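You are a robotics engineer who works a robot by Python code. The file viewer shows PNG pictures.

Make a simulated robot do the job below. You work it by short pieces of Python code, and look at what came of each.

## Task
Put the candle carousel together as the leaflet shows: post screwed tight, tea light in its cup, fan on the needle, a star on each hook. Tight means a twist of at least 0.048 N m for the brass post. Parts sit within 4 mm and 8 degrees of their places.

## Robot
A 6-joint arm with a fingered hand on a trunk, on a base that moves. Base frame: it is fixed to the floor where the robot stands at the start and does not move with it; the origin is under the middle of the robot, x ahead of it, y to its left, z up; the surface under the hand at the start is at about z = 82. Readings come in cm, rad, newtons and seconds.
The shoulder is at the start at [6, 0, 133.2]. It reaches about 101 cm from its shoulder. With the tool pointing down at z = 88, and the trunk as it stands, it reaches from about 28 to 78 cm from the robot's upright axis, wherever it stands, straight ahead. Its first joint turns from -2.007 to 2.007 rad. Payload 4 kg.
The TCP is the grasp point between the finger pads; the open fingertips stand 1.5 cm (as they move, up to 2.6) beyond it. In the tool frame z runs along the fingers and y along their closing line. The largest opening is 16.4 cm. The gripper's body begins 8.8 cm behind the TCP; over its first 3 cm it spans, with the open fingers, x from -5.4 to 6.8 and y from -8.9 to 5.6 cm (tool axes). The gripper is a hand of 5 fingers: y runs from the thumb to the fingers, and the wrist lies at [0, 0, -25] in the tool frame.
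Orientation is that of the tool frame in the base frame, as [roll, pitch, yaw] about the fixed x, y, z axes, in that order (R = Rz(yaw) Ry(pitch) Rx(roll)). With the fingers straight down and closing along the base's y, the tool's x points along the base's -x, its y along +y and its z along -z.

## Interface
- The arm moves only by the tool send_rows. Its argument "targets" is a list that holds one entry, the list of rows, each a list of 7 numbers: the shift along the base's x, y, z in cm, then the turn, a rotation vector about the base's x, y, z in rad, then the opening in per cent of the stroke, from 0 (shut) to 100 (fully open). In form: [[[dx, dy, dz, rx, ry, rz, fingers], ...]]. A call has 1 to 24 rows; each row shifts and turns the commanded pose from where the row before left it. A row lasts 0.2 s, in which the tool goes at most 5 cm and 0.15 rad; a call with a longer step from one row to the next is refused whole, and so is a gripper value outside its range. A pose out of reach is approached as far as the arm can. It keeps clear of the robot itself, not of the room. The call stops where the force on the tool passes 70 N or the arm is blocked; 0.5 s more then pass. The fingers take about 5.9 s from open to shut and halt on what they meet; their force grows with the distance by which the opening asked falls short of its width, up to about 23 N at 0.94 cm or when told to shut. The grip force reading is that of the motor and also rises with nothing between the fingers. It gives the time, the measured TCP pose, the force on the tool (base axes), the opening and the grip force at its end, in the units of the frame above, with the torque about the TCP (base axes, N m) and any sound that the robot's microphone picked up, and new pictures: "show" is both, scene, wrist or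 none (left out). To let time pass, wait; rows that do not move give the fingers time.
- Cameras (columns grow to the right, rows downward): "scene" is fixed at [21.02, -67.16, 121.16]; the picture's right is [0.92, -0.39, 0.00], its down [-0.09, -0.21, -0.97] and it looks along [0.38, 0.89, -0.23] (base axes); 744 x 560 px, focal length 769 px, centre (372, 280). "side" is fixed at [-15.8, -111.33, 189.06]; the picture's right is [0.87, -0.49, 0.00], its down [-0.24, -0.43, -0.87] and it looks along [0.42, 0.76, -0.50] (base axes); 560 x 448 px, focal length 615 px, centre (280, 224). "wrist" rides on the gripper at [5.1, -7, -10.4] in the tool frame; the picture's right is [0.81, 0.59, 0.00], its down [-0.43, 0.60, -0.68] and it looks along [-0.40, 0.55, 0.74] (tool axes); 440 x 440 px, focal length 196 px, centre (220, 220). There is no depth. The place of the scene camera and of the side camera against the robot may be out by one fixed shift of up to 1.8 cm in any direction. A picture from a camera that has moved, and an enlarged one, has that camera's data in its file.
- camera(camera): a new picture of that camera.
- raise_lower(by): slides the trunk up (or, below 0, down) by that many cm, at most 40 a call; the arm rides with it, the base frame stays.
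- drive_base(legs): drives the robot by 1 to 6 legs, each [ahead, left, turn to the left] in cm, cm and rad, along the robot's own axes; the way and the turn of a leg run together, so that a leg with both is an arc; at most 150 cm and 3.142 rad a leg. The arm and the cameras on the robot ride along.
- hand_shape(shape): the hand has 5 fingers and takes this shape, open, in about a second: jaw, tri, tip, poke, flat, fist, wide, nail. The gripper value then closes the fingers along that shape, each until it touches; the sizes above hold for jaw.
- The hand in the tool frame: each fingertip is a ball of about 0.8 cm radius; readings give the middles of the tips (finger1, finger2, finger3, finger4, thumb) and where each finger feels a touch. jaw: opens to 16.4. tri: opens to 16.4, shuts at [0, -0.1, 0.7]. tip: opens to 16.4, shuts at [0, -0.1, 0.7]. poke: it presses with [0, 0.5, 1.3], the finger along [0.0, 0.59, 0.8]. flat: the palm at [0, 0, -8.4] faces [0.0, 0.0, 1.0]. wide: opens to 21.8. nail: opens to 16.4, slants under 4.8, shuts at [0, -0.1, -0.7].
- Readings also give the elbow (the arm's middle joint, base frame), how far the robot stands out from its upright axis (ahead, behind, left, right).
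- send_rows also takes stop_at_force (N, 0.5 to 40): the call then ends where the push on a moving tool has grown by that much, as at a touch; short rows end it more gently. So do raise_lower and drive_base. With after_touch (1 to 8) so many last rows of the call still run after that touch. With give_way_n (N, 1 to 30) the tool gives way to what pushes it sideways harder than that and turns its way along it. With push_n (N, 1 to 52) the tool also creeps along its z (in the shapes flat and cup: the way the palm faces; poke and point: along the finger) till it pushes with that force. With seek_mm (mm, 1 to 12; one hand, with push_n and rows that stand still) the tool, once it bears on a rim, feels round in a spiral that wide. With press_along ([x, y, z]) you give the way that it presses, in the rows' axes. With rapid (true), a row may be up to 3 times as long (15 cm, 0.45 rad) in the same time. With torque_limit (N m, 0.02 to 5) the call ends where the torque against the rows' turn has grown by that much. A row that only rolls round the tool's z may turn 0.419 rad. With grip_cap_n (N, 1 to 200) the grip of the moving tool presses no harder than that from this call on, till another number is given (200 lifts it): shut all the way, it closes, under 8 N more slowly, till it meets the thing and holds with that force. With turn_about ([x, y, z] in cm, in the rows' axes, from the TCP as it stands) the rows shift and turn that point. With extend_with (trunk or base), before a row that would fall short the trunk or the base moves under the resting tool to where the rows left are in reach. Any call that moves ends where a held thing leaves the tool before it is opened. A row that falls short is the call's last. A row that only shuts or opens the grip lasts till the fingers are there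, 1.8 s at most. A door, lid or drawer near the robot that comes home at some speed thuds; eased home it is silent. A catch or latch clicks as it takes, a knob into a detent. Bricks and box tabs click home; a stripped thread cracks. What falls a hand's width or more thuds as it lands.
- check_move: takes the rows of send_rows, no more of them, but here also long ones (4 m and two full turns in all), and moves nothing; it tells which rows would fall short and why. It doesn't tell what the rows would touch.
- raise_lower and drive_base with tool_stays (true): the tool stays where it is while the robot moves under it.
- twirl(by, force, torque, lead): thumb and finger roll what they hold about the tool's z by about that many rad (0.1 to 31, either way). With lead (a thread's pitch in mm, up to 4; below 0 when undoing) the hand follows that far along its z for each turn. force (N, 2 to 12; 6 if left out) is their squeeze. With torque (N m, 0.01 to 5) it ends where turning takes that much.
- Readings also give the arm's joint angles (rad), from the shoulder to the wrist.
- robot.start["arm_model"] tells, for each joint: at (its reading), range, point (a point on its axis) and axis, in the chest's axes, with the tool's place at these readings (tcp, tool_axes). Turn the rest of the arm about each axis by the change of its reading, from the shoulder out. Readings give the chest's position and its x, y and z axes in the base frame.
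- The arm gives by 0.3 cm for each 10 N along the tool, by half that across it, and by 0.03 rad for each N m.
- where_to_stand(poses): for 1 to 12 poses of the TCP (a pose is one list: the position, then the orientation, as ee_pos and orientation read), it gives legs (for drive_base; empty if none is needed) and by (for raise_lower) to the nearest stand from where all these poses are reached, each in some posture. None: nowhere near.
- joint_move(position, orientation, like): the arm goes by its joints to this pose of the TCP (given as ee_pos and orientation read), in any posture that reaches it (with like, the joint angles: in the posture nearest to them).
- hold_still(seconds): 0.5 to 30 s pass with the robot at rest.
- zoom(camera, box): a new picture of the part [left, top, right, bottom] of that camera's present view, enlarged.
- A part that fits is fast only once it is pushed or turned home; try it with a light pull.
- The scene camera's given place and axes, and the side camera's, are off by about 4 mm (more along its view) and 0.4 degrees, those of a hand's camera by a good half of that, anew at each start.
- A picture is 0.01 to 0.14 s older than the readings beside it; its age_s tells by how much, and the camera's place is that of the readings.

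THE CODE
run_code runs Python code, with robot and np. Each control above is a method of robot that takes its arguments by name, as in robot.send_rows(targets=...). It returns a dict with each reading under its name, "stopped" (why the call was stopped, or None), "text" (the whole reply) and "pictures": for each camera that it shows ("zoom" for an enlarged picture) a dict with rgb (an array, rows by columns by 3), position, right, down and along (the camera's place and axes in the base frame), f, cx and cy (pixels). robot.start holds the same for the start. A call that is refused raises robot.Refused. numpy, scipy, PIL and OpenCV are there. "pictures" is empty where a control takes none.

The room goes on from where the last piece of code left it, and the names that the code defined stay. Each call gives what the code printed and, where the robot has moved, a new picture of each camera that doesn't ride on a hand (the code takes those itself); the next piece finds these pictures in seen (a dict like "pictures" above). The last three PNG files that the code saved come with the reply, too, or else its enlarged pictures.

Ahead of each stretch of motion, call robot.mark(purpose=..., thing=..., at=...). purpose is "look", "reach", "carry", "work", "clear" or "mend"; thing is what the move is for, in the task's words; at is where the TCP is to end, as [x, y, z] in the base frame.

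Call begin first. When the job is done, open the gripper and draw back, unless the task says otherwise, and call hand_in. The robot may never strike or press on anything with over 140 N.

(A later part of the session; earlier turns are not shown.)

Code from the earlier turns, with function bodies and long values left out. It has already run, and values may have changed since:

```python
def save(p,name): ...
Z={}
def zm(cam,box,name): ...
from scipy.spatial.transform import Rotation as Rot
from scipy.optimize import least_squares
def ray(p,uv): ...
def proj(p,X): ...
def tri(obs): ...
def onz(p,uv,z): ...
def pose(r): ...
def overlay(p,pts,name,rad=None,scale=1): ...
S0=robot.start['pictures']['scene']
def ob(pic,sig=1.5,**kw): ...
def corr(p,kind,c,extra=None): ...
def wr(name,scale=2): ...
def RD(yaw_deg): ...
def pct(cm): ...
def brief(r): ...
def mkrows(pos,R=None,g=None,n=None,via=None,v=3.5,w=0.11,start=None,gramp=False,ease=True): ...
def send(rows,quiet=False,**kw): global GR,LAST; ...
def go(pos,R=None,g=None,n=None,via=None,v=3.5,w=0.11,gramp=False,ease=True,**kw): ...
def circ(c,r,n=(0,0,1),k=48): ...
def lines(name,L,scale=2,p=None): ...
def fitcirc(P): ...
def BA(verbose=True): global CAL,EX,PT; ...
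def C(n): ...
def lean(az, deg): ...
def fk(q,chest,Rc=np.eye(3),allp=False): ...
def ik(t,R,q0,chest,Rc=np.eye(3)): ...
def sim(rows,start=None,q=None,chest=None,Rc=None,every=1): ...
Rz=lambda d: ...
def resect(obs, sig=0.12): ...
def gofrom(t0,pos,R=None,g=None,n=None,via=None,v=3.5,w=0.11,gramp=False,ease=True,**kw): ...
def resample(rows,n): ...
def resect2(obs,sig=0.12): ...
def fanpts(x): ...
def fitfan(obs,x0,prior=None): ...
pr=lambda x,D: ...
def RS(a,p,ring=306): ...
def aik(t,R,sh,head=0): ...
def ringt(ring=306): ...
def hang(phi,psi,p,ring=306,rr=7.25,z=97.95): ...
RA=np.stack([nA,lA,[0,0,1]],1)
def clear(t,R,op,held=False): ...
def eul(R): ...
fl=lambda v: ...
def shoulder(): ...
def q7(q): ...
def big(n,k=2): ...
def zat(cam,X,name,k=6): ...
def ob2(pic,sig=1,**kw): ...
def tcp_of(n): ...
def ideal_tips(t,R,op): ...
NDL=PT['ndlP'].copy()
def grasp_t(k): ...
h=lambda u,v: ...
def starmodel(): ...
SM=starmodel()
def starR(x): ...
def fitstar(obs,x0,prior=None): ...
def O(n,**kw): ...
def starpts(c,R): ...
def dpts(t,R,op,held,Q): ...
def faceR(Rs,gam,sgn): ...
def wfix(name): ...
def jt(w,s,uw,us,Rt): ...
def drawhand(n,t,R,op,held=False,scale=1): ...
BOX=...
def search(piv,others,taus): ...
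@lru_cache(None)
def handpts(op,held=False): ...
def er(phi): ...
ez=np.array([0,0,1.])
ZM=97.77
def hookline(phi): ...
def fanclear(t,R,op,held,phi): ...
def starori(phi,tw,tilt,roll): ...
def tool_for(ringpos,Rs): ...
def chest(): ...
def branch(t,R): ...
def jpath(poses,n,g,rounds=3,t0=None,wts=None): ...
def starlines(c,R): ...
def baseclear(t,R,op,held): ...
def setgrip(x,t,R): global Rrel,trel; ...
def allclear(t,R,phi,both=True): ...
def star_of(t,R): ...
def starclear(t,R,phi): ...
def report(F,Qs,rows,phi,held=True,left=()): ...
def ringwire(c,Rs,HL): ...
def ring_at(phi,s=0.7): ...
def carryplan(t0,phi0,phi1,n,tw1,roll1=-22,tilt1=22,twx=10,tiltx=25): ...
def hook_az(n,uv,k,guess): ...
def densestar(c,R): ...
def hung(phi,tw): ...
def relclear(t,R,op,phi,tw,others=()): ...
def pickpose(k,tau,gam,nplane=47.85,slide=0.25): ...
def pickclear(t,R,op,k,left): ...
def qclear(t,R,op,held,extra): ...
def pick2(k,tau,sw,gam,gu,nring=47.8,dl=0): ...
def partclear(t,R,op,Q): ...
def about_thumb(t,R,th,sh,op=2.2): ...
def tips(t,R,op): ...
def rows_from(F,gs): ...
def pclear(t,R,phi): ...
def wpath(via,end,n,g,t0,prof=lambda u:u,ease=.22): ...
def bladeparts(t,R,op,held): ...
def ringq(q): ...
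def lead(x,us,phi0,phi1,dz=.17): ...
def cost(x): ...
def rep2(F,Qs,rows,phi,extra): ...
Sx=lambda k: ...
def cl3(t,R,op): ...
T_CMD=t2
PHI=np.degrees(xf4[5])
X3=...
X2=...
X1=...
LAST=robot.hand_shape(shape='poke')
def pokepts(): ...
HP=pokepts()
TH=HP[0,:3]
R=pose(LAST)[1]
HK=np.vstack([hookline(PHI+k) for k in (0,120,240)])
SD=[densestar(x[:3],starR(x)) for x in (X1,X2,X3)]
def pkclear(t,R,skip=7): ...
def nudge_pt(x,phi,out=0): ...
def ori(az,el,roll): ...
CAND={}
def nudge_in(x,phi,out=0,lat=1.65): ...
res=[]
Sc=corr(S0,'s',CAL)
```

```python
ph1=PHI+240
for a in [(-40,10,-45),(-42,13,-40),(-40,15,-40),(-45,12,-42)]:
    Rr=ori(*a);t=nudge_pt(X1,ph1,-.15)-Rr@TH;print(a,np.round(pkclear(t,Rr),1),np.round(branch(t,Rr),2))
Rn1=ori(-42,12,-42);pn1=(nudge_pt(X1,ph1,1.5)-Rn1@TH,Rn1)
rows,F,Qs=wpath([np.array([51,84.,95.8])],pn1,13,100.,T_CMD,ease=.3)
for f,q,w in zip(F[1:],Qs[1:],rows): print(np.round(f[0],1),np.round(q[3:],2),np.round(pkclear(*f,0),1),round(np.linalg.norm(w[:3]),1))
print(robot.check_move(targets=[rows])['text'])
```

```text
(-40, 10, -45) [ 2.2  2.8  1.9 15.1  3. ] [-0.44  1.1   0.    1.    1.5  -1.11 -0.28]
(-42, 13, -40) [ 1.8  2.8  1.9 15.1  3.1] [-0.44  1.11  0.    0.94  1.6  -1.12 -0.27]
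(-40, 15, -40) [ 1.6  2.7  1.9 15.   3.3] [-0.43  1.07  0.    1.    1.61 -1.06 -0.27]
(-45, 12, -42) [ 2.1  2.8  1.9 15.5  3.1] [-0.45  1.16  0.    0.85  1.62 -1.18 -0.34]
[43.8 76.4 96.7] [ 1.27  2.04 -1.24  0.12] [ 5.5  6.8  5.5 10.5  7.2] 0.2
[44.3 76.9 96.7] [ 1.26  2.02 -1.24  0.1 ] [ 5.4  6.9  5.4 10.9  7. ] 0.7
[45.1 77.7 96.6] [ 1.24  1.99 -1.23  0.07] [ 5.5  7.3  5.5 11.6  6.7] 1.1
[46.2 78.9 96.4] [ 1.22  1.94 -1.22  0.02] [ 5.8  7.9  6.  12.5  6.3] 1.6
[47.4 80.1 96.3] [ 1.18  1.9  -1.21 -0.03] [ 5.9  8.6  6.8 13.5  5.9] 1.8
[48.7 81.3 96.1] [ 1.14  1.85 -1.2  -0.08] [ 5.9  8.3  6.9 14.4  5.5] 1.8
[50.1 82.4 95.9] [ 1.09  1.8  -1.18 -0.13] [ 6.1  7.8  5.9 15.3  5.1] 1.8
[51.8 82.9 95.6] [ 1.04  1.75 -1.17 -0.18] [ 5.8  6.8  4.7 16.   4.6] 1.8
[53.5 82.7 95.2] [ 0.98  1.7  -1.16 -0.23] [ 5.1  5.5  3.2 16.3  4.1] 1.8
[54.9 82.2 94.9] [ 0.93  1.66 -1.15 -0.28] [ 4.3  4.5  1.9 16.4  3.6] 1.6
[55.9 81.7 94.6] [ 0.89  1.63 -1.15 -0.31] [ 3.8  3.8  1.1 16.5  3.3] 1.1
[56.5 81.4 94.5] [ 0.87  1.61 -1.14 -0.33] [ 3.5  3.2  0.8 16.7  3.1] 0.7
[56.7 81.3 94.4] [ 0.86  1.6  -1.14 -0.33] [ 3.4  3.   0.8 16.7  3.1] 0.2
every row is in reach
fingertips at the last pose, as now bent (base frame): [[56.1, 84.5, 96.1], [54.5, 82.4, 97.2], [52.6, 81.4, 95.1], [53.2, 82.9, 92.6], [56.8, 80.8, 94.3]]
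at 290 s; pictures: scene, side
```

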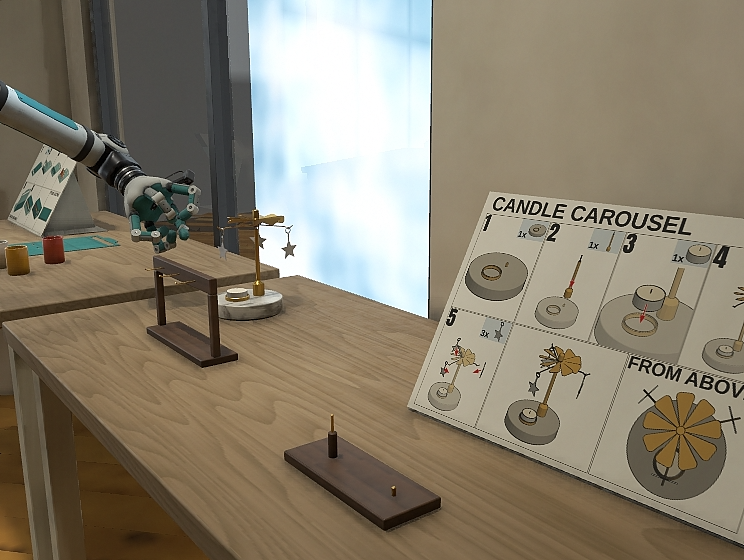

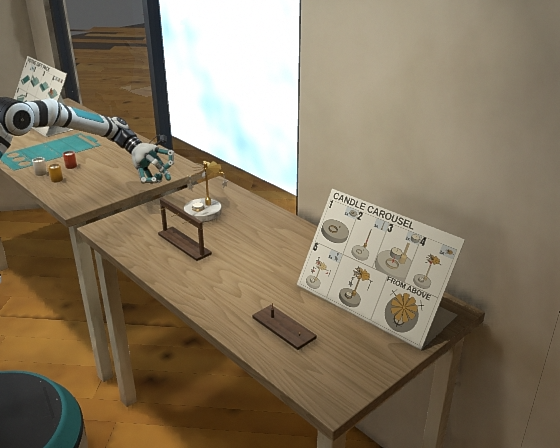

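```python
robot.mark(purpose='reach',thing='first star, to square it on its hook',at=fl(pn1[0]))
send(rows);T_CMD=pn1[0]
wfix('w_68');zat('scene',X1[:3]+[0,0,1.],'s_68',12);zat('side',X1[:3]+[0,0,1.],'d_68',14)
```

```text
time_s: 293.5
ee_pos: [56.44, 81.45, 94.2]
orientation: [1.877, -0.819, 0.612]
contact_force: [0.1, 0.7, 0.3]
wrist_torque: [0.01, 0.04, 0.0]
opening: 0.01
grip_force: 0.0
fingertips: [[2.59, -0.8, -3.17], [1.6, 2.19, -3.22], [-1.57, 2.16, -3.19], [-2.56, -0.89, -3.18], [-0.06, -0.09, 0.73]]
joint angles: [-0.461, 1.14, 0.0, 0.901, 1.592, -1.143, -0.298]
joints allow a turn about the tool's z of: [3.316, -2.618]
robot x, y, heading: [-31.8, 65.82, 0.001]
chest position: [-31.83, 65.93, 103.1]
at 294 s; pictures: scene, side, w_68.png, s_68.png, d_68.png
```

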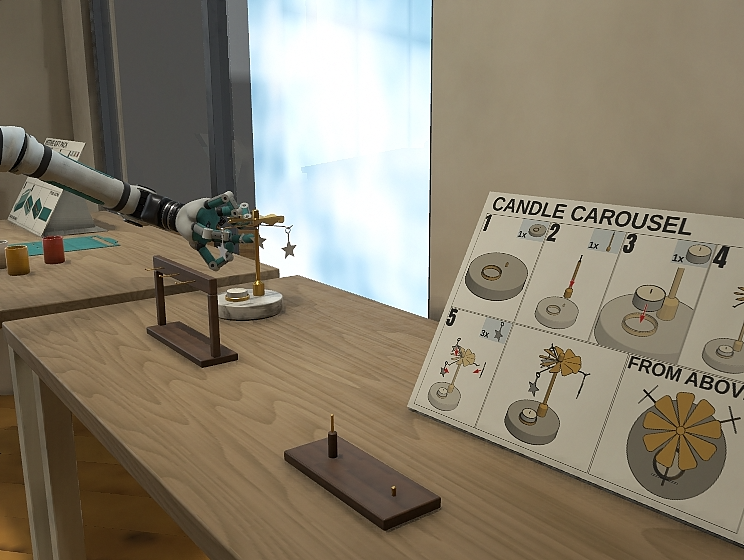

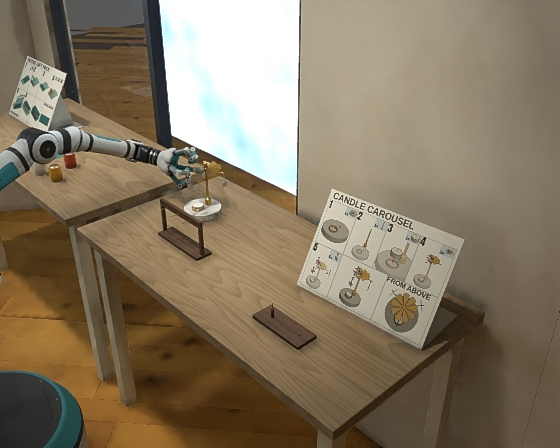

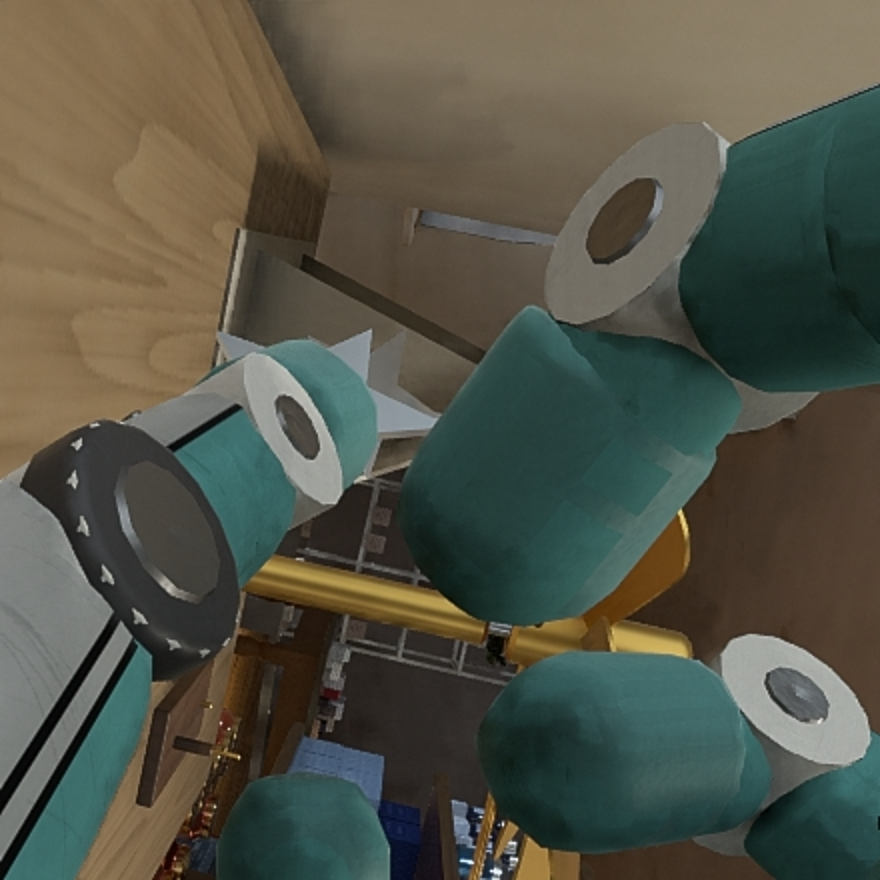

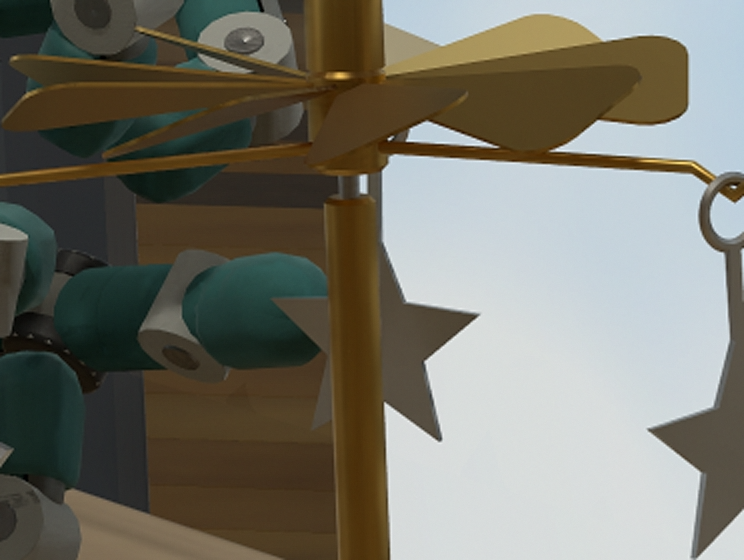

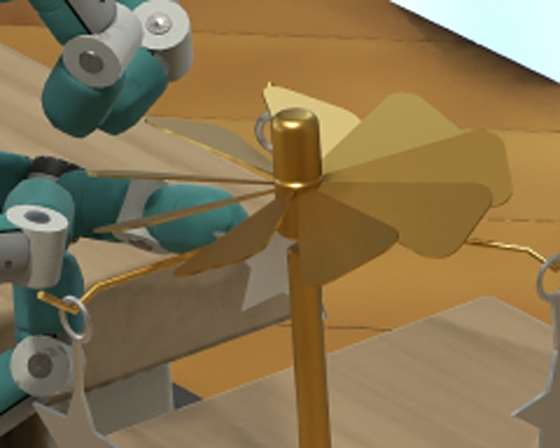

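```python
R=pose(LAST)[1];te=T_CMD-1.5*er(ph1)+.05*er(ph1+90)
robot.mark(purpose='work',thing='first star, square it on its hook',at=fl(te))
send([[*fl((te-T_CMD)*a/1.5),0,0,0,100.] for a in (.2,.3,.25,.2,.15,.13,.12,.1,.05)]);T_CMD=te
wfix('w_69');zat('scene',X1[:3]+[0,0,1.],'s_69',12);zat('side',X1[:3]+[0,0,1.],'d_69',14)
```

```text
time_s: 295.5
ee_pos: [55.92, 79.9, 94.16]
orientation: [1.875, -0.819, 0.612]
contact_force: [0.6, 0.5, -0.2]
wrist_torque: [0.03, 0.01, 0.02]
opening: 0.01
grip_force: 0.0
fingertips: [[2.59, -0.8, -3.17], [1.6, 2.19, -3.22], [-1.57, 2.16, -3.19], [-2.56, -0.89, -3.18], [-0.06, -0.09, 0.73]]
joint angles: [-0.445, 1.098, 0.0, 0.981, 1.566, -1.129, -0.257]
joints allow a turn about the tool's z of: [3.142, -2.618]
robot x, y, heading: [-31.8, 65.82, 0.001]
chest position: [-31.84, 65.92, 103.1]
at 296 s; pictures: scene, side, w_69.png, s_69.png, d_69.png
```

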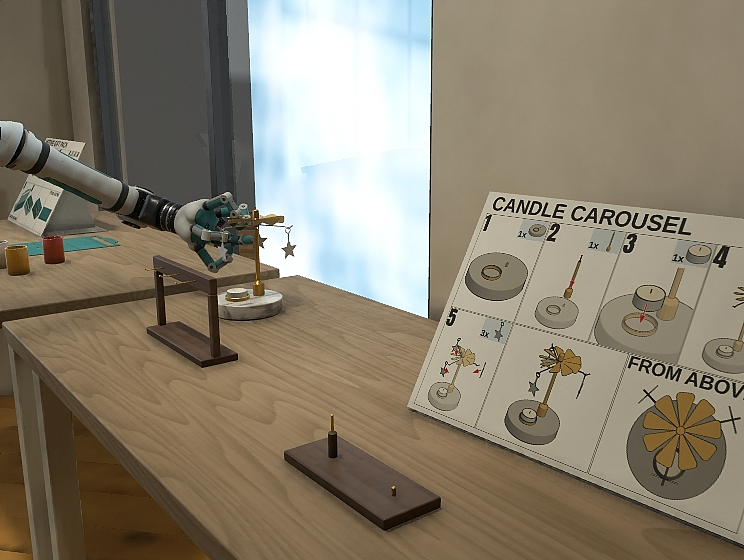

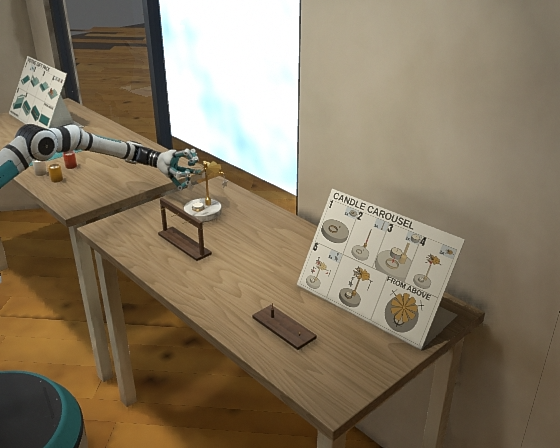

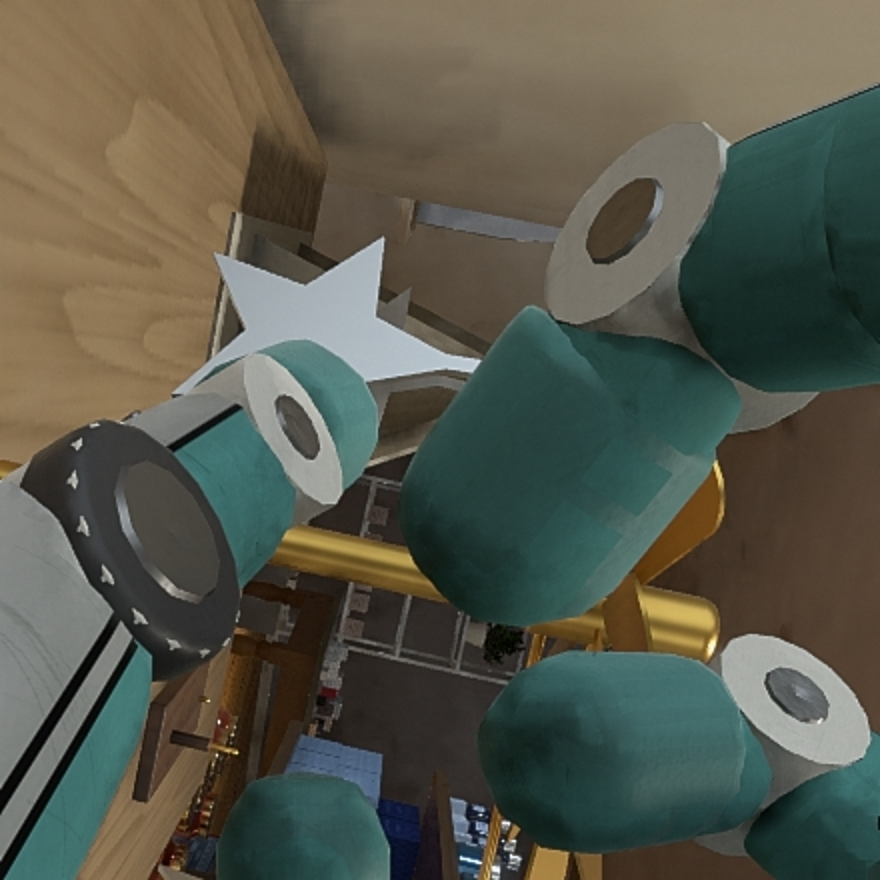

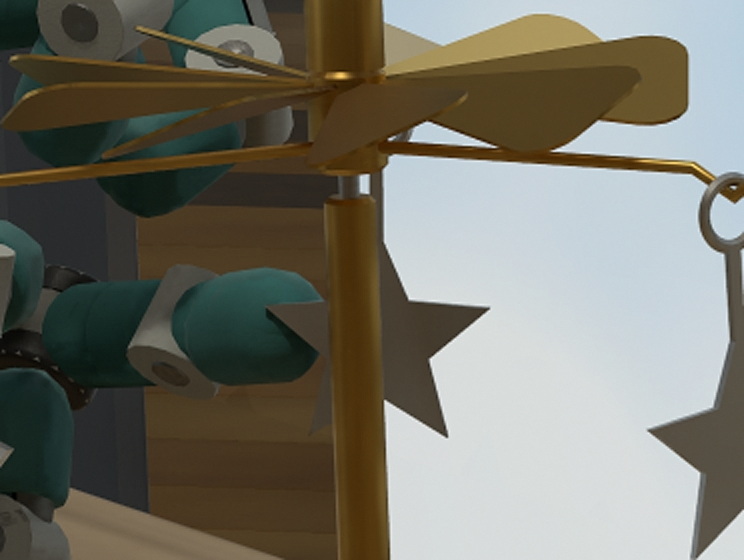

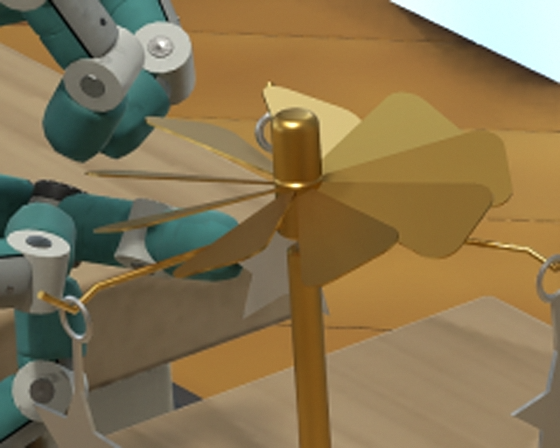

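```python
for k in ('L','R','BL','BR','nB','nR','nL','nUR','nUL'): SM[k+'b']=SM[k]*[-1,1,1]
def fitstar2(obs,x0,sig=.15,tp=0.):
    def f(x):
        Rr=starR(x[:6]);r=[]
        for n,k,uv in obs:
            X=x[:3]+Rr@SM[k];w=n[0]=='w';r.append((proj(C(n),X-(x[6:] if w else 0))-np.array(uv)/(2 if w else 1))/Z[n]['f']*np.linalg.norm(X-Z[n]['position'])*(2 if w else 1))
        return np.concatenate(r+[x[6:]*.04/sig,[x[4]*tp]])
    s=least_squares(f,np.r_[x0[:6],0,0,0]);cov=np.linalg.inv(s.jac.T@s.jac)*(2*s.cost/(len(s.fun)-9));print(s.x,'sd',np.sqrt(np.diag(cov))[3:6],'max',np.abs(s.fun).max().round(3));return s.x[:6]
X1n=fitstar2(O('s_69',L=(266,306),R=(490,308),BL=(309,436),BR=(448,438))+O('d_69',BL=(244,317),BR=(329,315))+O('w_69',Rb=(385,237),BRb=(215,253),nRb=(306,285),nURb=(378,315),BLb=(172,393)),X1+[0,0,0,20,0,0])
print('twist1',X1n[3]-(PHI-120))
Xs=fitstar2(O('s_69',L=(266,306),R=(490,308),BL=(309,436),BR=(448,438))+O('d_69',BL=(244,317),BR=(329,315)),X1+[0,0,0,20,0,0],tp=.05)
```

```text
[58.085 78.059 93.807 67.708  2.473  1.412  0.091  0.043 -0.106] sd [0.416 0.46  0.182] max 0.028
twist1 -4.700523604196746
[58.079 78.034 93.805 69.375  0.078  1.72   0.     0.     0.   ] sd [1.627 0.377 0.366] max 0.025
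at 296 s; pictures: none, as the robot has not moved
```

```python
R57=Rot.from_euler('xyz',[2.417,-0.982,1.601]).as_matrix();ph2=PHI+120
SD[0]=densestar(X1n[:3],starR(X1n));ALLS=np.vstack(SD)
def tipclear(t,R,op,skip=False):
    H=handpts(op,False);X=H[:,:3]@R.T+t;m=np.ones(len(H),bool)
    if skip: m[36:42]=False
    return np.r_[(np.linalg.norm(X[m][:,None]-ALLS[None],axis=2)-H[m,3:4]).min()-.1,fanclear(t,R,op,False,PHI),clear(t,R,op)[0],baseclear(t,R,op,False)]
res=[]
for op in (4.2,6.,8.):
  for dy in (-15,-5,5,15):
    for dt in (-15,-7,0,7):
      for dr in (-8,0,8):
        Rr=Rot.from_euler('z',dy,degrees=True).as_matrix()@Rot.from_rotvec(np.radians(dt)*er(ph2+90)+np.radians(dr)*er(ph2)).as_matrix()@R57
        th=handpts(op,False)[36,:3];ts=[nudge_in(X2,ph2,o)-Rr@th for o in (1.3,-.1)]
        try:q=branch(ts[1],Rr)
        except Exception: continue
        c_=np.minimum(*[tipclear(t,Rr,op,True) for t in ts]);res.append((round(float(min(c_[0]+.6,c_[1:].min())),2),op,dy,dt,dr,np.round(c_,1),np.round(q[3:],2)))
res.sort(key=lambda a:-a[0])
for r in res[:12]: print(r)
print([r for r in res if r[2:5]==(-5,0,0)])
```

```text
(1.63, 6.0, -15, -7, 8, array([1. , 1.8, 1.7, 1.6, 3.3, 3. ]), array([ 1.22,  1.82,  0.67, -1.09]))
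(1.63, 6.0, -15, 0, 0, array([1. , 1.7, 2.3, 1.8, 6. , 3. ]), array([ 1.11,  1.46,  0.66, -0.63]))
(1.63, 6.0, -15, 0, 8, array([1. , 2.2, 2.4, 1.9, 2.8, 2.3]), array([ 1.18,  1.76,  0.72, -0.92]))
(1.63, 6.0, -15, 7, 8, array([1. , 2.3, 3.1, 2.4, 2.2, 1.8]), array([ 1.13,  1.72,  0.77, -0.77]))
(1.61, 6.0, -15, 7, 0, array([1. , 1.6, 3.1, 2.3, 5.5, 2.2]), array([ 1.05,  1.43,  0.72, -0.5 ]))
(1.6, 6.0, -5, 7, 0, array([1. , 1.9, 3. , 2. , 5.7, 2.5]), array([ 0.78,  1.28,  0.93, -0.39]))
(1.6, 6.0, -5, 7, 8, array([1. , 2.5, 3.3, 1.9, 2.3, 1.8]), array([ 0.87,  1.51,  0.95, -0.61]))
(1.58, 6.0, 5, 7, 8, array([1. , 2.6, 3.4, 1.7, 3.1, 1.8]), array([ 0.31,  1.33,  1.17, -0.34]))
(1.56, 8.0, -15, -15, 8, array([1. , 2. , 1.6, 1.6, 4.2, 4.5]), array([ 1.24,  1.87,  0.62, -1.25]))
(1.56, 8.0, -15, -7, 0, array([1. , 1.6, 2.2, 2.6, 6.9, 4.1]), array([ 1.12,  1.47,  0.6 , -0.74]))
(1.56, 8.0, -15, -7, 8, array([1. , 2.4, 2.3, 2.3, 3.8, 3.5]), array([ 1.19,  1.78,  0.67, -1.05]))
(1.55, 8.0, -15, 0, 0, array([1. , 1.6, 3. , 2.7, 6.5, 3.4]), array([ 1.06,  1.42,  0.67, -0.59]))
[(1.53, 8.0, -5, 0, 0, array([0.9, 1.9, 2.9, 2.7, 6.7, 3.4]), array([ 0.8 ,  1.28,  0.88, -0.49])), (1.48, 6.0, -5, 0, 0, array([1. , 2.1, 2.3, 1.5, 6.2, 3. ]), array([ 0.87,  1.31,  0.86, -0.54])), (0.34, 4.2, -5, 0, 0, array([1. , 2.2, 1.8, 0.3, 5.8, 2.7]), array([ 0.93,  1.33,  0.85, -0.57]))]
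at 296 s; pictures: none, as the robot has not moved
```

```python
OPN=8.;Rn2=Rot.from_euler('z',-11,degrees=True).as_matrix()@Rot.from_rotvec(np.radians(2)*er(ph2)).as_matrix()@R57;TH2=handpts(OPN,False)[36,:3]
pn2=(nudge_in(X2,ph2,1.35)-Rn2@TH2,Rn2);print(pn2[0],branch(*pn2))
te=T_CMD-.2*er(ph1)
rowsA,FA,QA=wpath([te+[-3,5,1.5],np.array([42,81,106.]),np.array([42,62,110.]),np.array([54,54,106.]),pn2[0]+3.3*er(ph2-90)+4.5*er(ph2-20),pn2[0]+3.0*er(ph2-90)-.3*er(ph2)],pn2,40,100.,te,prof=lambda u:np.interp(u,[0,.05,.85,1],[0,0,1,1]),ease=.12)
for i,(f,q,w) in enumerate(zip(FA[1:],QA[1:],rowsA)): print(i+1,np.round(f[0],1),np.round(q[3:],2),np.round(pkclear(*f,0).min(),1),np.round(tipclear(*f,16.4).min(),1),np.round(tipclear(*f,OPN),1),round(np.linalg.norm(w[:3]),1),round(np.linalg.norm(w[3:6]),2))
```

```text
[60.551 63.636 96.479] [ 0.219  0.954  0.     1.071  1.474  0.739 -0.671]
1 [56.1 79.9 94.5] [ 0.96  1.57 -1.13 -0.28] -0.4 0.7 [ 0.8  0.3  3.5  0.7 15.7  0.8] 0.2 0.0
2 [55.8 80.4 94.6] [ 0.97  1.57 -1.13 -0.28] 0.2 1.0 [ 1.   0.8  4.   1.2 15.8  1.4] 0.6 0.01
3 [55.3 81.2 94.9] [ 1.    1.57 -1.13 -0.28] 1.2 1.4 [ 1.8  1.6  4.9  1.8 16.1  1.7] 1.0 0.01
4 [54.5 82.3 95.3] [ 1.03  1.57 -1.13 -0.28] 2.5 2.1 [ 3.   2.7  6.2  2.9 16.5  2.2] 1.4 0.02
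5 [53.3 83.3 96.1] [ 1.14  1.57 -1.07 -0.29] 4.2 2.4 [ 4.6  3.1  7.4  4.4 16.6  3.3] 1.8 0.08
6 [51.8 83.6 97.3] [ 1.27  1.57 -1.   -0.3 ] 5.7 3.0 [ 6.2  3.6  8.3  5.9 16.2  4.7] 1.9 0.08
7 [50.3 83.5 98.5] [ 1.38  1.56 -0.94 -0.32] 6.5 3.8 [ 7.3  4.2  8.9  7.4 15.9  6.2] 1.9 0.07
8 [48.9 83.2 99.8] [ 1.48  1.56 -0.87 -0.33] 7.0 4.7 [ 7.6  4.9  9.6  8.  15.1  7.6] 1.9 0.06
9 [ 47.5  82.8 101. ] [ 1.57  1.56 -0.81 -0.34] 7.5 5.7 [ 7.9  5.7 10.2  8.1 14.2  9. ] 1.9 0.06
10 [ 46.2  82.2 102.3] [ 1.64  1.55 -0.74 -0.36] 8.1 6.6 [ 8.4  6.7 10.9  8.3 13.2 10.3] 1.9 0.05
11 [ 45.   81.3 103.5] [ 1.71  1.55 -0.67 -0.37] 8.7 7.5 [ 8.8  7.6 11.6  8.6 12.1 11.5] 1.9 0.05
12 [ 44.   80.1 104.6] [ 1.77  1.55 -0.61 -0.39] 9.2 8.3 [ 9.3  8.5 12.2  8.8 10.8 12.6] 1.9 0.04
13 [ 43.2  78.6 105.5] [ 1.82  1.54 -0.54 -0.4 ] 9.5 9.2 [ 9.7  9.2 12.8  9.1  9.5 13.5] 1.9 0.04
14 [ 42.6  77.  106.3] [ 1.86  1.54 -0.47 -0.41] 9.8 8.1 [10.2  9.9 13.3  9.4  8.1 14.3] 1.9 0.03
15 [ 42.2  75.2 107. ] [ 1.89  1.53 -0.41 -0.43] 10.1 6.8 [10.6 10.5 13.8  9.8  6.8 15. ] 1.9 0.03
16 [ 42.1  73.4 107.6] [ 1.91  1.53 -0.34 -0.44] 10.2 5.5 [11.1 10.3 14.1 10.3  5.5 15.5] 1.9 0.03
17 [ 42.   71.5 108. ] [ 1.92  1.53 -0.28 -0.46] 9.6 4.3 [10.6 10.1 14.  10.   4.3 15.9] 1.9 0.02
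18 [ 42.1  69.6 108.4] [ 1.93  1.52 -0.21 -0.47] 9.1 3.5 [10.3 10.  13.8  9.6  3.5 16.2] 1.9 0.02
19 [ 42.3  67.7 108.7] [ 1.93  1.52 -0.14 -0.48] 8.9 3.3 [10.1 10.  13.6  9.3  3.3 16.4] 1.9 0.02
20 [ 42.6  65.8 108.9] [ 1.92  1.52 -0.08 -0.5 ] 8.9 3.4 [10.  10.  13.5  9.1  3.4 16.6] 1.9 0.02
21 [ 43.2  64.  109. ] [ 1.9   1.51 -0.01 -0.51] 8.9 3.5 [10.   9.9 13.4  9.1  3.5 16.6] 1.9 0.02
22 [ 44.1  62.3 109. ] [ 1.87  1.51  0.06 -0.53] 8.8 3.4 [10.1  9.9 13.3  9.2  3.4 16.6] 1.9 0.02
23 [ 45.1  60.7 108.8] [ 1.83  1.51  0.12 -0.54] 8.6 3.1 [10.2  9.7 13.1  9.4  3.1 16.3] 1.9 0.03
24 [ 46.4  59.3 108.5] [ 1.78  1.5   0.19 -0.55] 8.2 2.8 [10.2  9.3 12.8  9.6  2.8 16. ] 1.9 0.03
25 [ 47.9  58.1 108. ] [ 1.72  1.5   0.25 -0.57] 7.7 2.7 [10.3  8.9 12.5  9.8  2.7 15.4] 1.9 0.04
26 [ 49.4  57.1 107.5] [ 1.66  1.5   0.32 -0.58] 7.3 3.2 [10.4  8.5 12.2 10.1  3.2 14.8] 1.9 0.04
27 [ 51.   56.3 106.7] [ 1.59  1.49  0.39 -0.6 ] 7.0 4.2 [10.5  8.1 11.9 10.3  4.2 14. ] 1.9 0.04
28 [ 52.5  55.6 105.8] [ 1.52  1.49  0.45 -0.61] 6.9 5.0 [10.6  7.6 11.7 10.5  5.3 12.9] 1.9 0.05
29 [ 54.   55.2 104.7] [ 1.44  1.49  0.52 -0.62] 7.1 4.4 [10.5  7.2 11.5 10.6  6.2 11.7] 1.9 0.05
30 [ 55.4  55.2 103.3] [ 1.37  1.48  0.59 -0.64] 7.6 4.0 [ 9.4  6.7 11.2  9.6  6.9 10.2] 1.9 0.06
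31 [ 56.5  55.4 101.8] [ 1.29  1.48  0.65 -0.65] 7.1 3.6 [ 8.2  6.2 10.8  8.5  7.1  8.6] 1.9 0.06
32 [ 57.5  56.  100.2] [ 1.22  1.48  0.72 -0.67] 6.1 3.4 [7.1 5.7 9.5 7.6 6.1 7. ] 1.9 0.06
33 [58.4 56.7 98.7] [ 1.16  1.47  0.74 -0.67] 5.6 3.7 [5.6 5.2 8.  6.7 5.6 5.4] 1.9 0.03
34 [59.1 57.8 97.3] [ 1.13  1.47  0.74 -0.67] 5.4 4.0 [4.1 4.8 6.3 5.9 5.6 4. ] 1.9 0.02
35 [59.  59.5 96.5] [ 1.14  1.47  0.74 -0.67] 3.6 3.2 [2.7 4.  4.7 5.2 5.4 3.2] 1.9 0.02
36 [58.6 61.2 96.5] [ 1.16  1.47  0.74 -0.67] 2.0 1.7 [2.1 3.  3.7 4.8 5.5 3.3] 1.8 0.02
37 [59.1 62.5 96.5] [ 1.14  1.47  0.74 -0.67] 0.8 1.3 [1.5 2.4 3.3 3.7 5.7 3.3] 1.4 0.02
38 [59.9 63.2 96.5] [ 1.1   1.47  0.74 -0.67] 0.4 1.0 [0.9 2.1 3.1 3.4 5.9 3.2] 1.0 0.02
39 [60.4 63.5 96.5] [ 1.08  1.47  0.74 -0.67] 0.2 0.5 [0.7 2.  3.  3.1 5.7 3.2] 0.6 0.01
40 [60.6 63.6 96.5] [ 1.07  1.47  0.74 -0.67] 0.2 0.3 [0.6 1.9 2.9 3.1 5.7 3.2] 0.2 0.0
at 296 s; pictures: none, as the robot has not moved
```

```python
robot.mark(purpose='work',thing='first star, square it on its hook',at=fl(te))
send([[*fl((te-T_CMD)/2),0,0,0,100.]]*2,quiet=True);T_CMD=te
rows,F,Qs=wpath([te+[-2.5,4.5,1.3]],FA[12],11,100.,te,prof=lambda u:np.interp(u,[0,.15,1],[0,0,1]),ease=.3)
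print([round(float(pkclear(*f,0).min()),1) for f in F])
robot.mark(purpose='clear',thing='first star',at=fl(F[-1][0]))
send(rows);T_CMD=F[-1][0]
zat('scene',X1[:3]+[0,0,1.],'s_70',12);zat('side',X1[:3]+[0,0,1.],'d_70',14);zat('wrist',X1[:3]+[0,0,1.5],'w_70',3)
```

```text
[-0.5, -0.2, 0.8, 2.5, 4.4, 5.6, 5.9, 6.4, 7.3, 8.3, 8.9, 9.2]
time_s: 298.9
ee_pos: [43.63, 79.98, 104.47]
orientation: [2.179, -0.707, 0.855]
contact_force: [0.2, -0.1, 0.3]
wrist_torque: [0.0, -0.02, 0.0]
opening: 0.01
grip_force: 0.0
fingertips: [[2.59, -0.8, -3.17], [1.6, 2.19, -3.22], [-1.57, 2.16, -3.19], [-2.56, -0.89, -3.18], [-0.06, -0.09, 0.73]]
joint angles: [-0.405, 0.37, 0.0, 1.791, 1.529, -0.616, -0.367]
joints allow a turn about the tool's z of: [3.316, -2.618]
robot x, y, heading: [-31.8, 65.82, 0.001]
chest position: [-31.9, 66.03, 103.11]
at 299 s; pictures: scene, side, s_70.png, d_70.png, w_70.png
```

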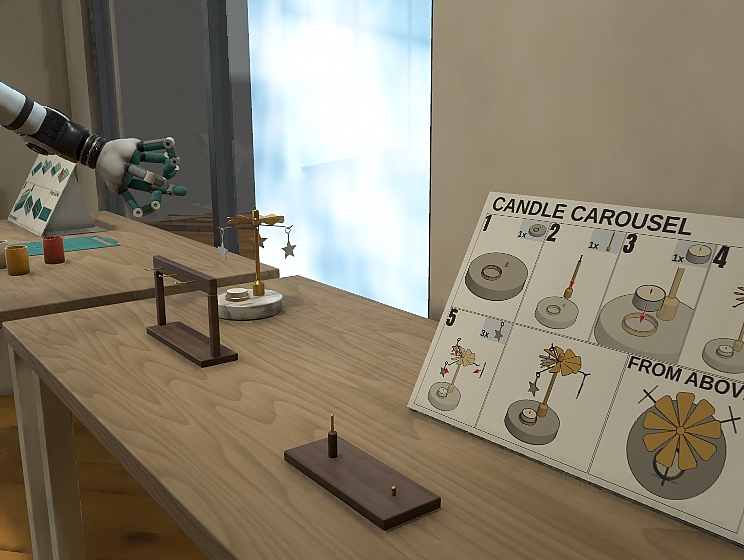

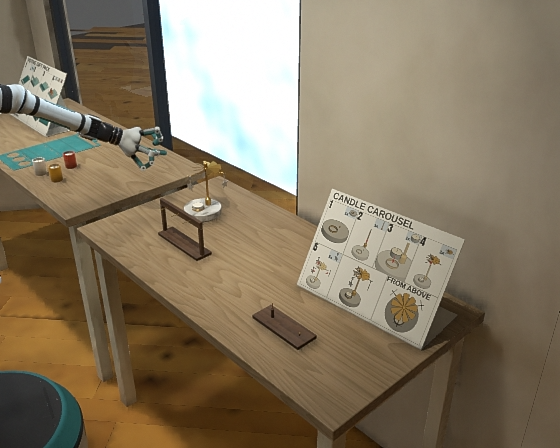

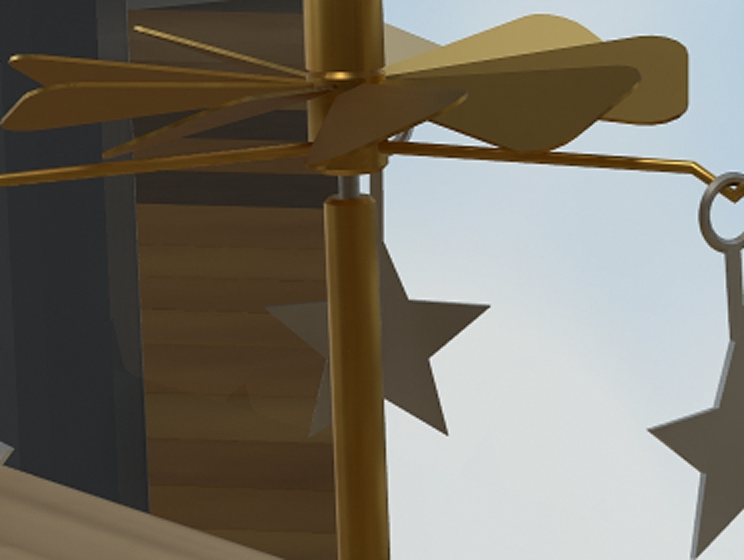

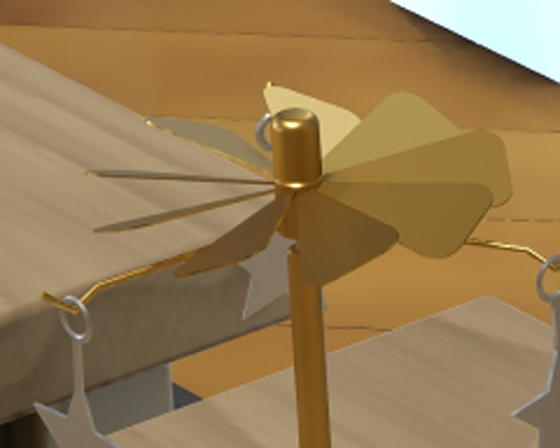

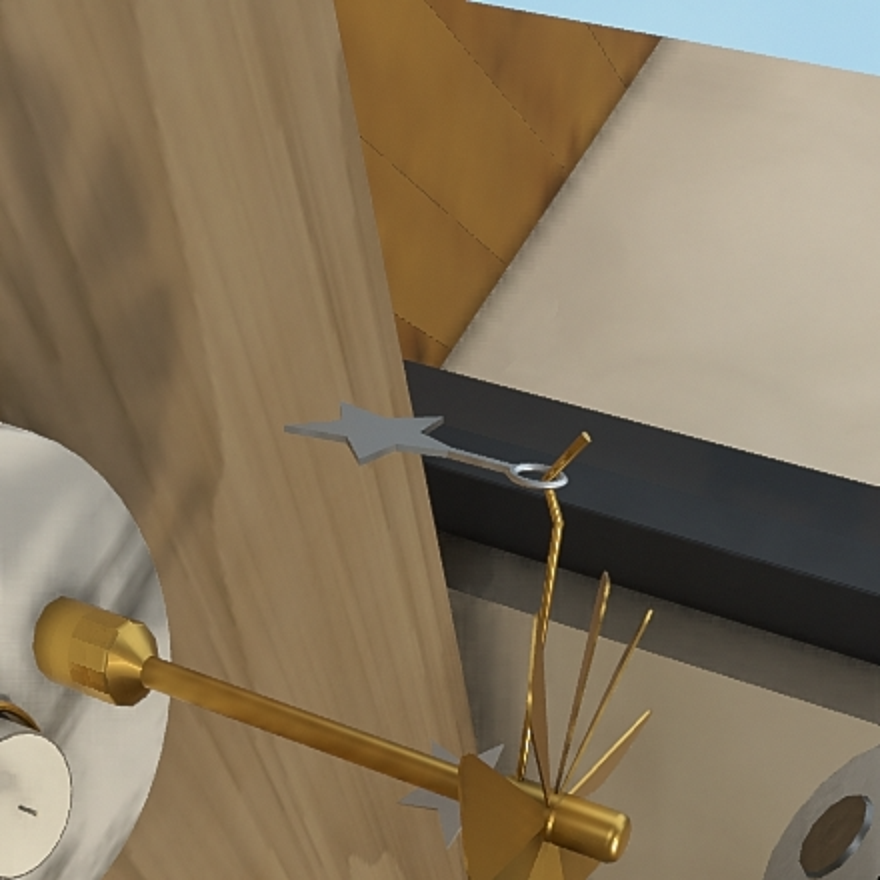

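```python
X1n=fitstar2(O('s_70',L=(265,307),R=(491,305),BL=(308,438),BR=(448,436))+O('d_70',BL=(243,319),BR=(327,312))+O('w_70',Rb=(442,417),BRb=(342,402),Lb=(360,459),BLb=(285,427),ring=(538,476)),X1n)
tw1=X1n[3]-(PHI-120);print('twist1',tw1)
if abs(tw1)<5:
    robot.mark(purpose='reach',thing='second star, to square it on its hook',at=fl(pn2[0]))
    LAST=robot.hand_shape(shape='tip');GR=100.
    gs=[pct(o) for o in np.interp(np.arange(24),[0,13,24],[16,OPN,OPN])]
    rows,F,Qs=wpath([np.array([42,64,110.5]),np.array([54,54,106.5]),pn2[0]+3.3*er(ph2-90)+3.5*er(ph2-20),pn2[0]+3.0*er(ph2-90)-.3*er(ph2)],pn2,24,gs,T_CMD,prof=lambda u:np.interp(u,[0,.8,1],[0,1,1]),ease=.28)
    cs=[(round(float(tipclear(*f,round(w[6]*.164,1)).min()),1),round(float(np.linalg.norm(w[:3])),1),round(float(np.linalg.norm(w[3:6])),2)) for f,w in zip(F[1:],rows)];print(cs)
```

```text
[58.055 78.028 93.822 77.437  0.568  1.941  0.013  0.18  -0.015] sd [0.213 0.162 0.195] max 0.056
twist1 5.029216707097163
at 299 s; pictures: none, as the robot has not moved
```

```python
gs=[pct(o) for o in np.interp(np.arange(24),[0,13,24],[16,OPN,OPN])]
rows,F,Qs=wpath([np.array([42,64,110.5]),np.array([54,54,106.5]),pn2[0]+3.3*er(ph2-90)+3.5*er(ph2-20),pn2[0]+3.0*er(ph2-90)-.3*er(ph2)],pn2,24,gs,T_CMD,prof=lambda u:np.interp(u,[0,.8,1],[0,1,1]),ease=.3)
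cs=np.array([(tipclear(*f,round(w[6]*.164,1)).min(),np.linalg.norm(w[:3]),np.linalg.norm(w[3:6])) for f,w in zip(F[1:],rows)]);print(np.round(cs.T,2))
if cs[:18,0].min()>2.4 and cs[:,0].min()>.5:
    robot.mark(purpose='reach',thing='second star, to square it on its hook',at=fl(pn2[0]))
    LAST=robot.hand_shape(shape='tip');GR=100.
    send(rows);T_CMD=pn2[0]
    zat('wrist',X2[:3]+[0,0,1.],'w_71',2.5);zat('scene',X2[:3]+[0,0,1.],'s_71',10)
```

```text
[[8.36 8.38 8.47 8.1  6.68 5.12 3.73 3.21 3.62 3.66 3.36 3.34 4.1  5.5  6.71 5.85 4.93 4.28 2.72 2.18 1.47 0.88 0.67 0.64]
 [0.2  0.59 0.98 1.38 1.77 2.16 2.55 2.83 2.82 2.82 2.82 2.83 2.83 2.82 2.81 2.81 2.83 2.55 2.11 1.75 1.34 0.98 0.59 0.2 ]
 [0.   0.01 0.02 0.02 0.03 0.03 0.04 0.04 0.04 0.04 0.04 0.05 0.06 0.07 0.08 0.09 0.1  0.02 0.02 0.02 0.02 0.02 0.01 0.  ]]
time_s: 305.2
ee_pos: [60.32, 63.71, 96.34]
orientation: [2.379, -1.001, 1.444]
contact_force: [-0.3, -0.5, 0.1]
wrist_torque: [-0.01, 0.03, 0.03]
opening: 8.05
grip_force: 0.0
fingertips: [[11.33, -3.73, -1.07], [2.81, 3.89, 0.75], [-2.92, 4.01, 0.71], [-11.06, -3.64, -0.9], [0.02, -4.76, 0.75]]
joint angles: [0.222, 0.941, 0.0, 1.091, 1.473, 0.744, -0.677]
joints allow a turn about the tool's z of: [3.665, -2.269]
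robot x, y, heading: [-31.8, 65.82, 0.001]
chest position: [-31.73, 65.68, 103.16]
at 305 s; pictures: scene, side, w_71.png, s_71.png
```

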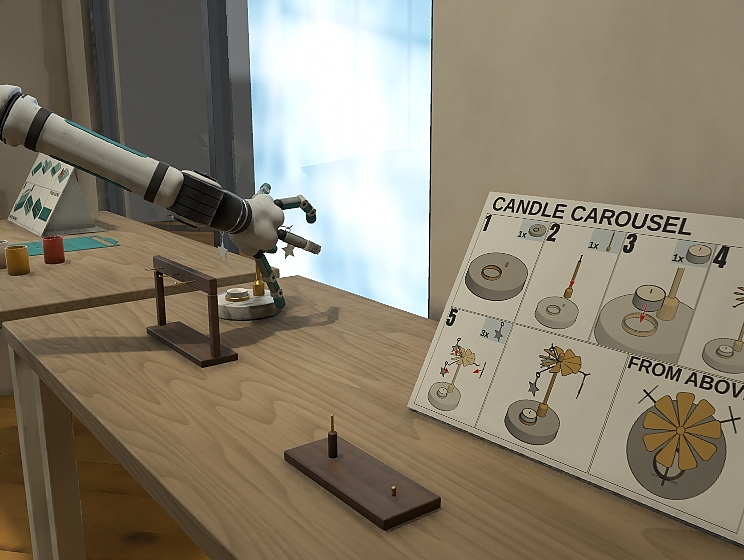

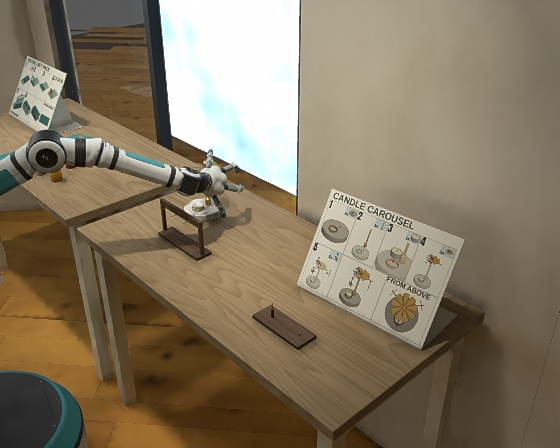

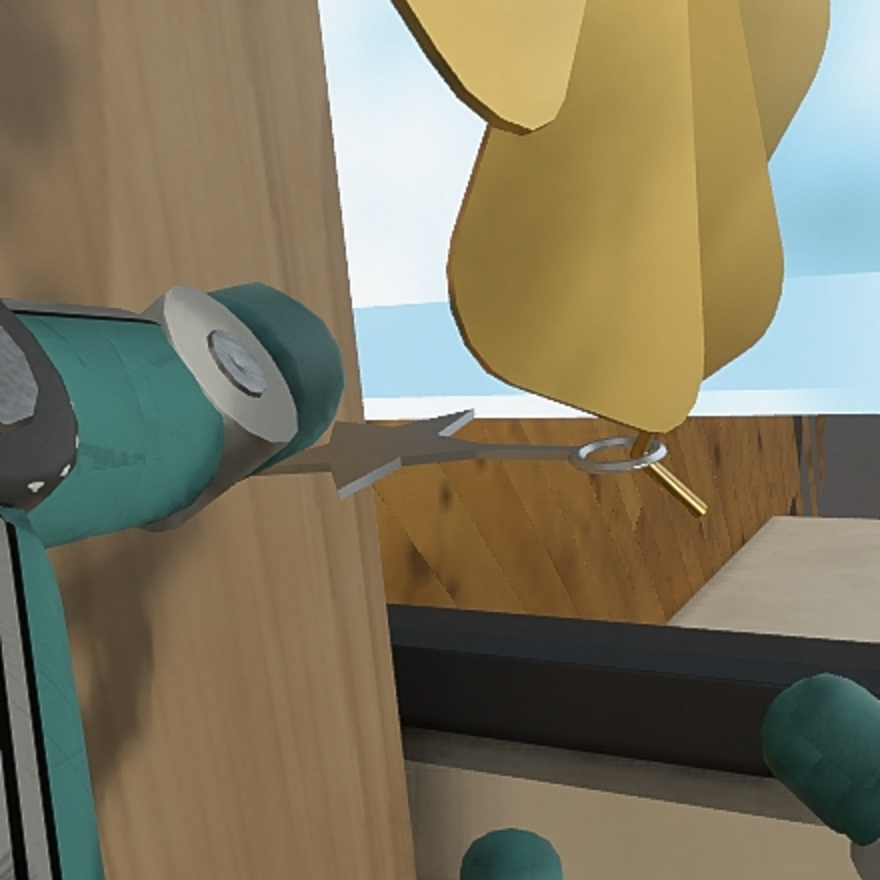

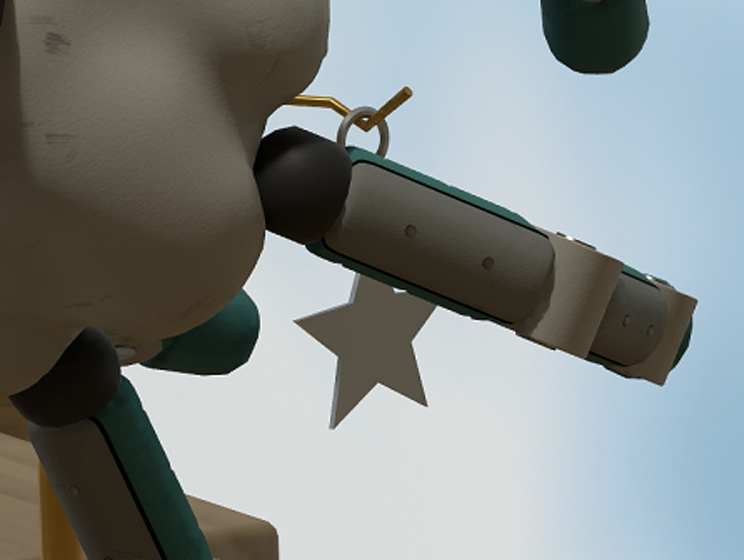

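```python
X2=fitstar2(O('s_71',L=(295,321),BL=(333,429),BR=(428,407),nB=(379,382),ring=(363,135))+O('w_71',ring=(619,455),Rm=(473,413),Lm=(340,493),nULm=(400,461),nURm=(440,432))+O('d_66',ring=(457,232),Lm=(429,329),Rm=(498,290),BLm=(447,374),BRm=(490,351)),X2)
print('twist2',(X2[3]-ph2)%360-180)
Sx=lambda k:X2[:3]+starR(X2)@SM[k]
tt=resect2([('w_71',Sx('ring'),h(619,455)),('w_71',Sx('Rm'),h(473,413)),('w_71',Sx('Lm'),h(340,493))]);R=pose(LAST)[1];print(tt,T_CMD)
th=tt+R@[0,-4.8,.7];print('thumb',th,'px',proj(C('s_71'),th),proj(C('w_71'),th)*2)
dd=nudge_in(X2,ph2,0)-th;print(dd@er(ph2),dd@er(ph2+90),dd[2])
```

```text
[ 60.696  66.629  93.924 472.698  -0.58   -2.168  -0.014   0.049   0.013] sd [0.433 0.382 0.338] max 0.152
twist2 -19.710128202691067
resid [-0.009 -0.003  0.024 -0.012 -0.014  0.01 ] shift [-0.014  0.061  0.013  0.    -0.     0.   ]
[60.453 63.634 96.429] [60.551 63.636 96.479]
thumb [57.897 67.204 94.368] px [215.166 316.457] [276.634 371.435]
1.437415152827879 0.029285391824740735 0.07697189506825453
at 305 s; pictures: none, as the robot has not moved
```

```python
te=T_CMD+dd
robot.mark(purpose='work',thing='second star, square it on its hook',at=fl(te))
send([[*fl(dd*a/1.5),0,0,0,pct(OPN)] for a in (.2,.3,.25,.2,.15,.13,.12,.1,.05)]);T_CMD=te
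zat('wrist',X2[:3]+[0,0,1.],'w_72',2.5);zat('scene',X2[:3]+[0,0,1.],'s_72',10)
```

```text
time_s: 307.7
ee_pos: [61.3, 62.45, 96.32]
orientation: [2.379, -1.001, 1.444]
contact_force: [-0.2, 0.6, 0.4]
wrist_torque: [0.02, -0.01, -0.02]
opening: 8.05
grip_force: 0.1
fingertips: [[11.29, -3.61, -1.08], [2.81, 3.89, 0.75], [-2.92, 4.01, 0.71], [-11.06, -3.64, -0.9], [0.02, -4.76, 0.75]]
joint angles: [0.234, 0.981, 0.0, 1.018, 1.433, 0.757, -0.63]
joints allow a turn about the tool's z of: [3.665, -2.269]
robot x, y, heading: [-31.8, 65.82, 0.001]
chest position: [-31.73, 65.68, 103.16]
at 308 s; pictures: scene, side, w_72.png, s_72.png
```

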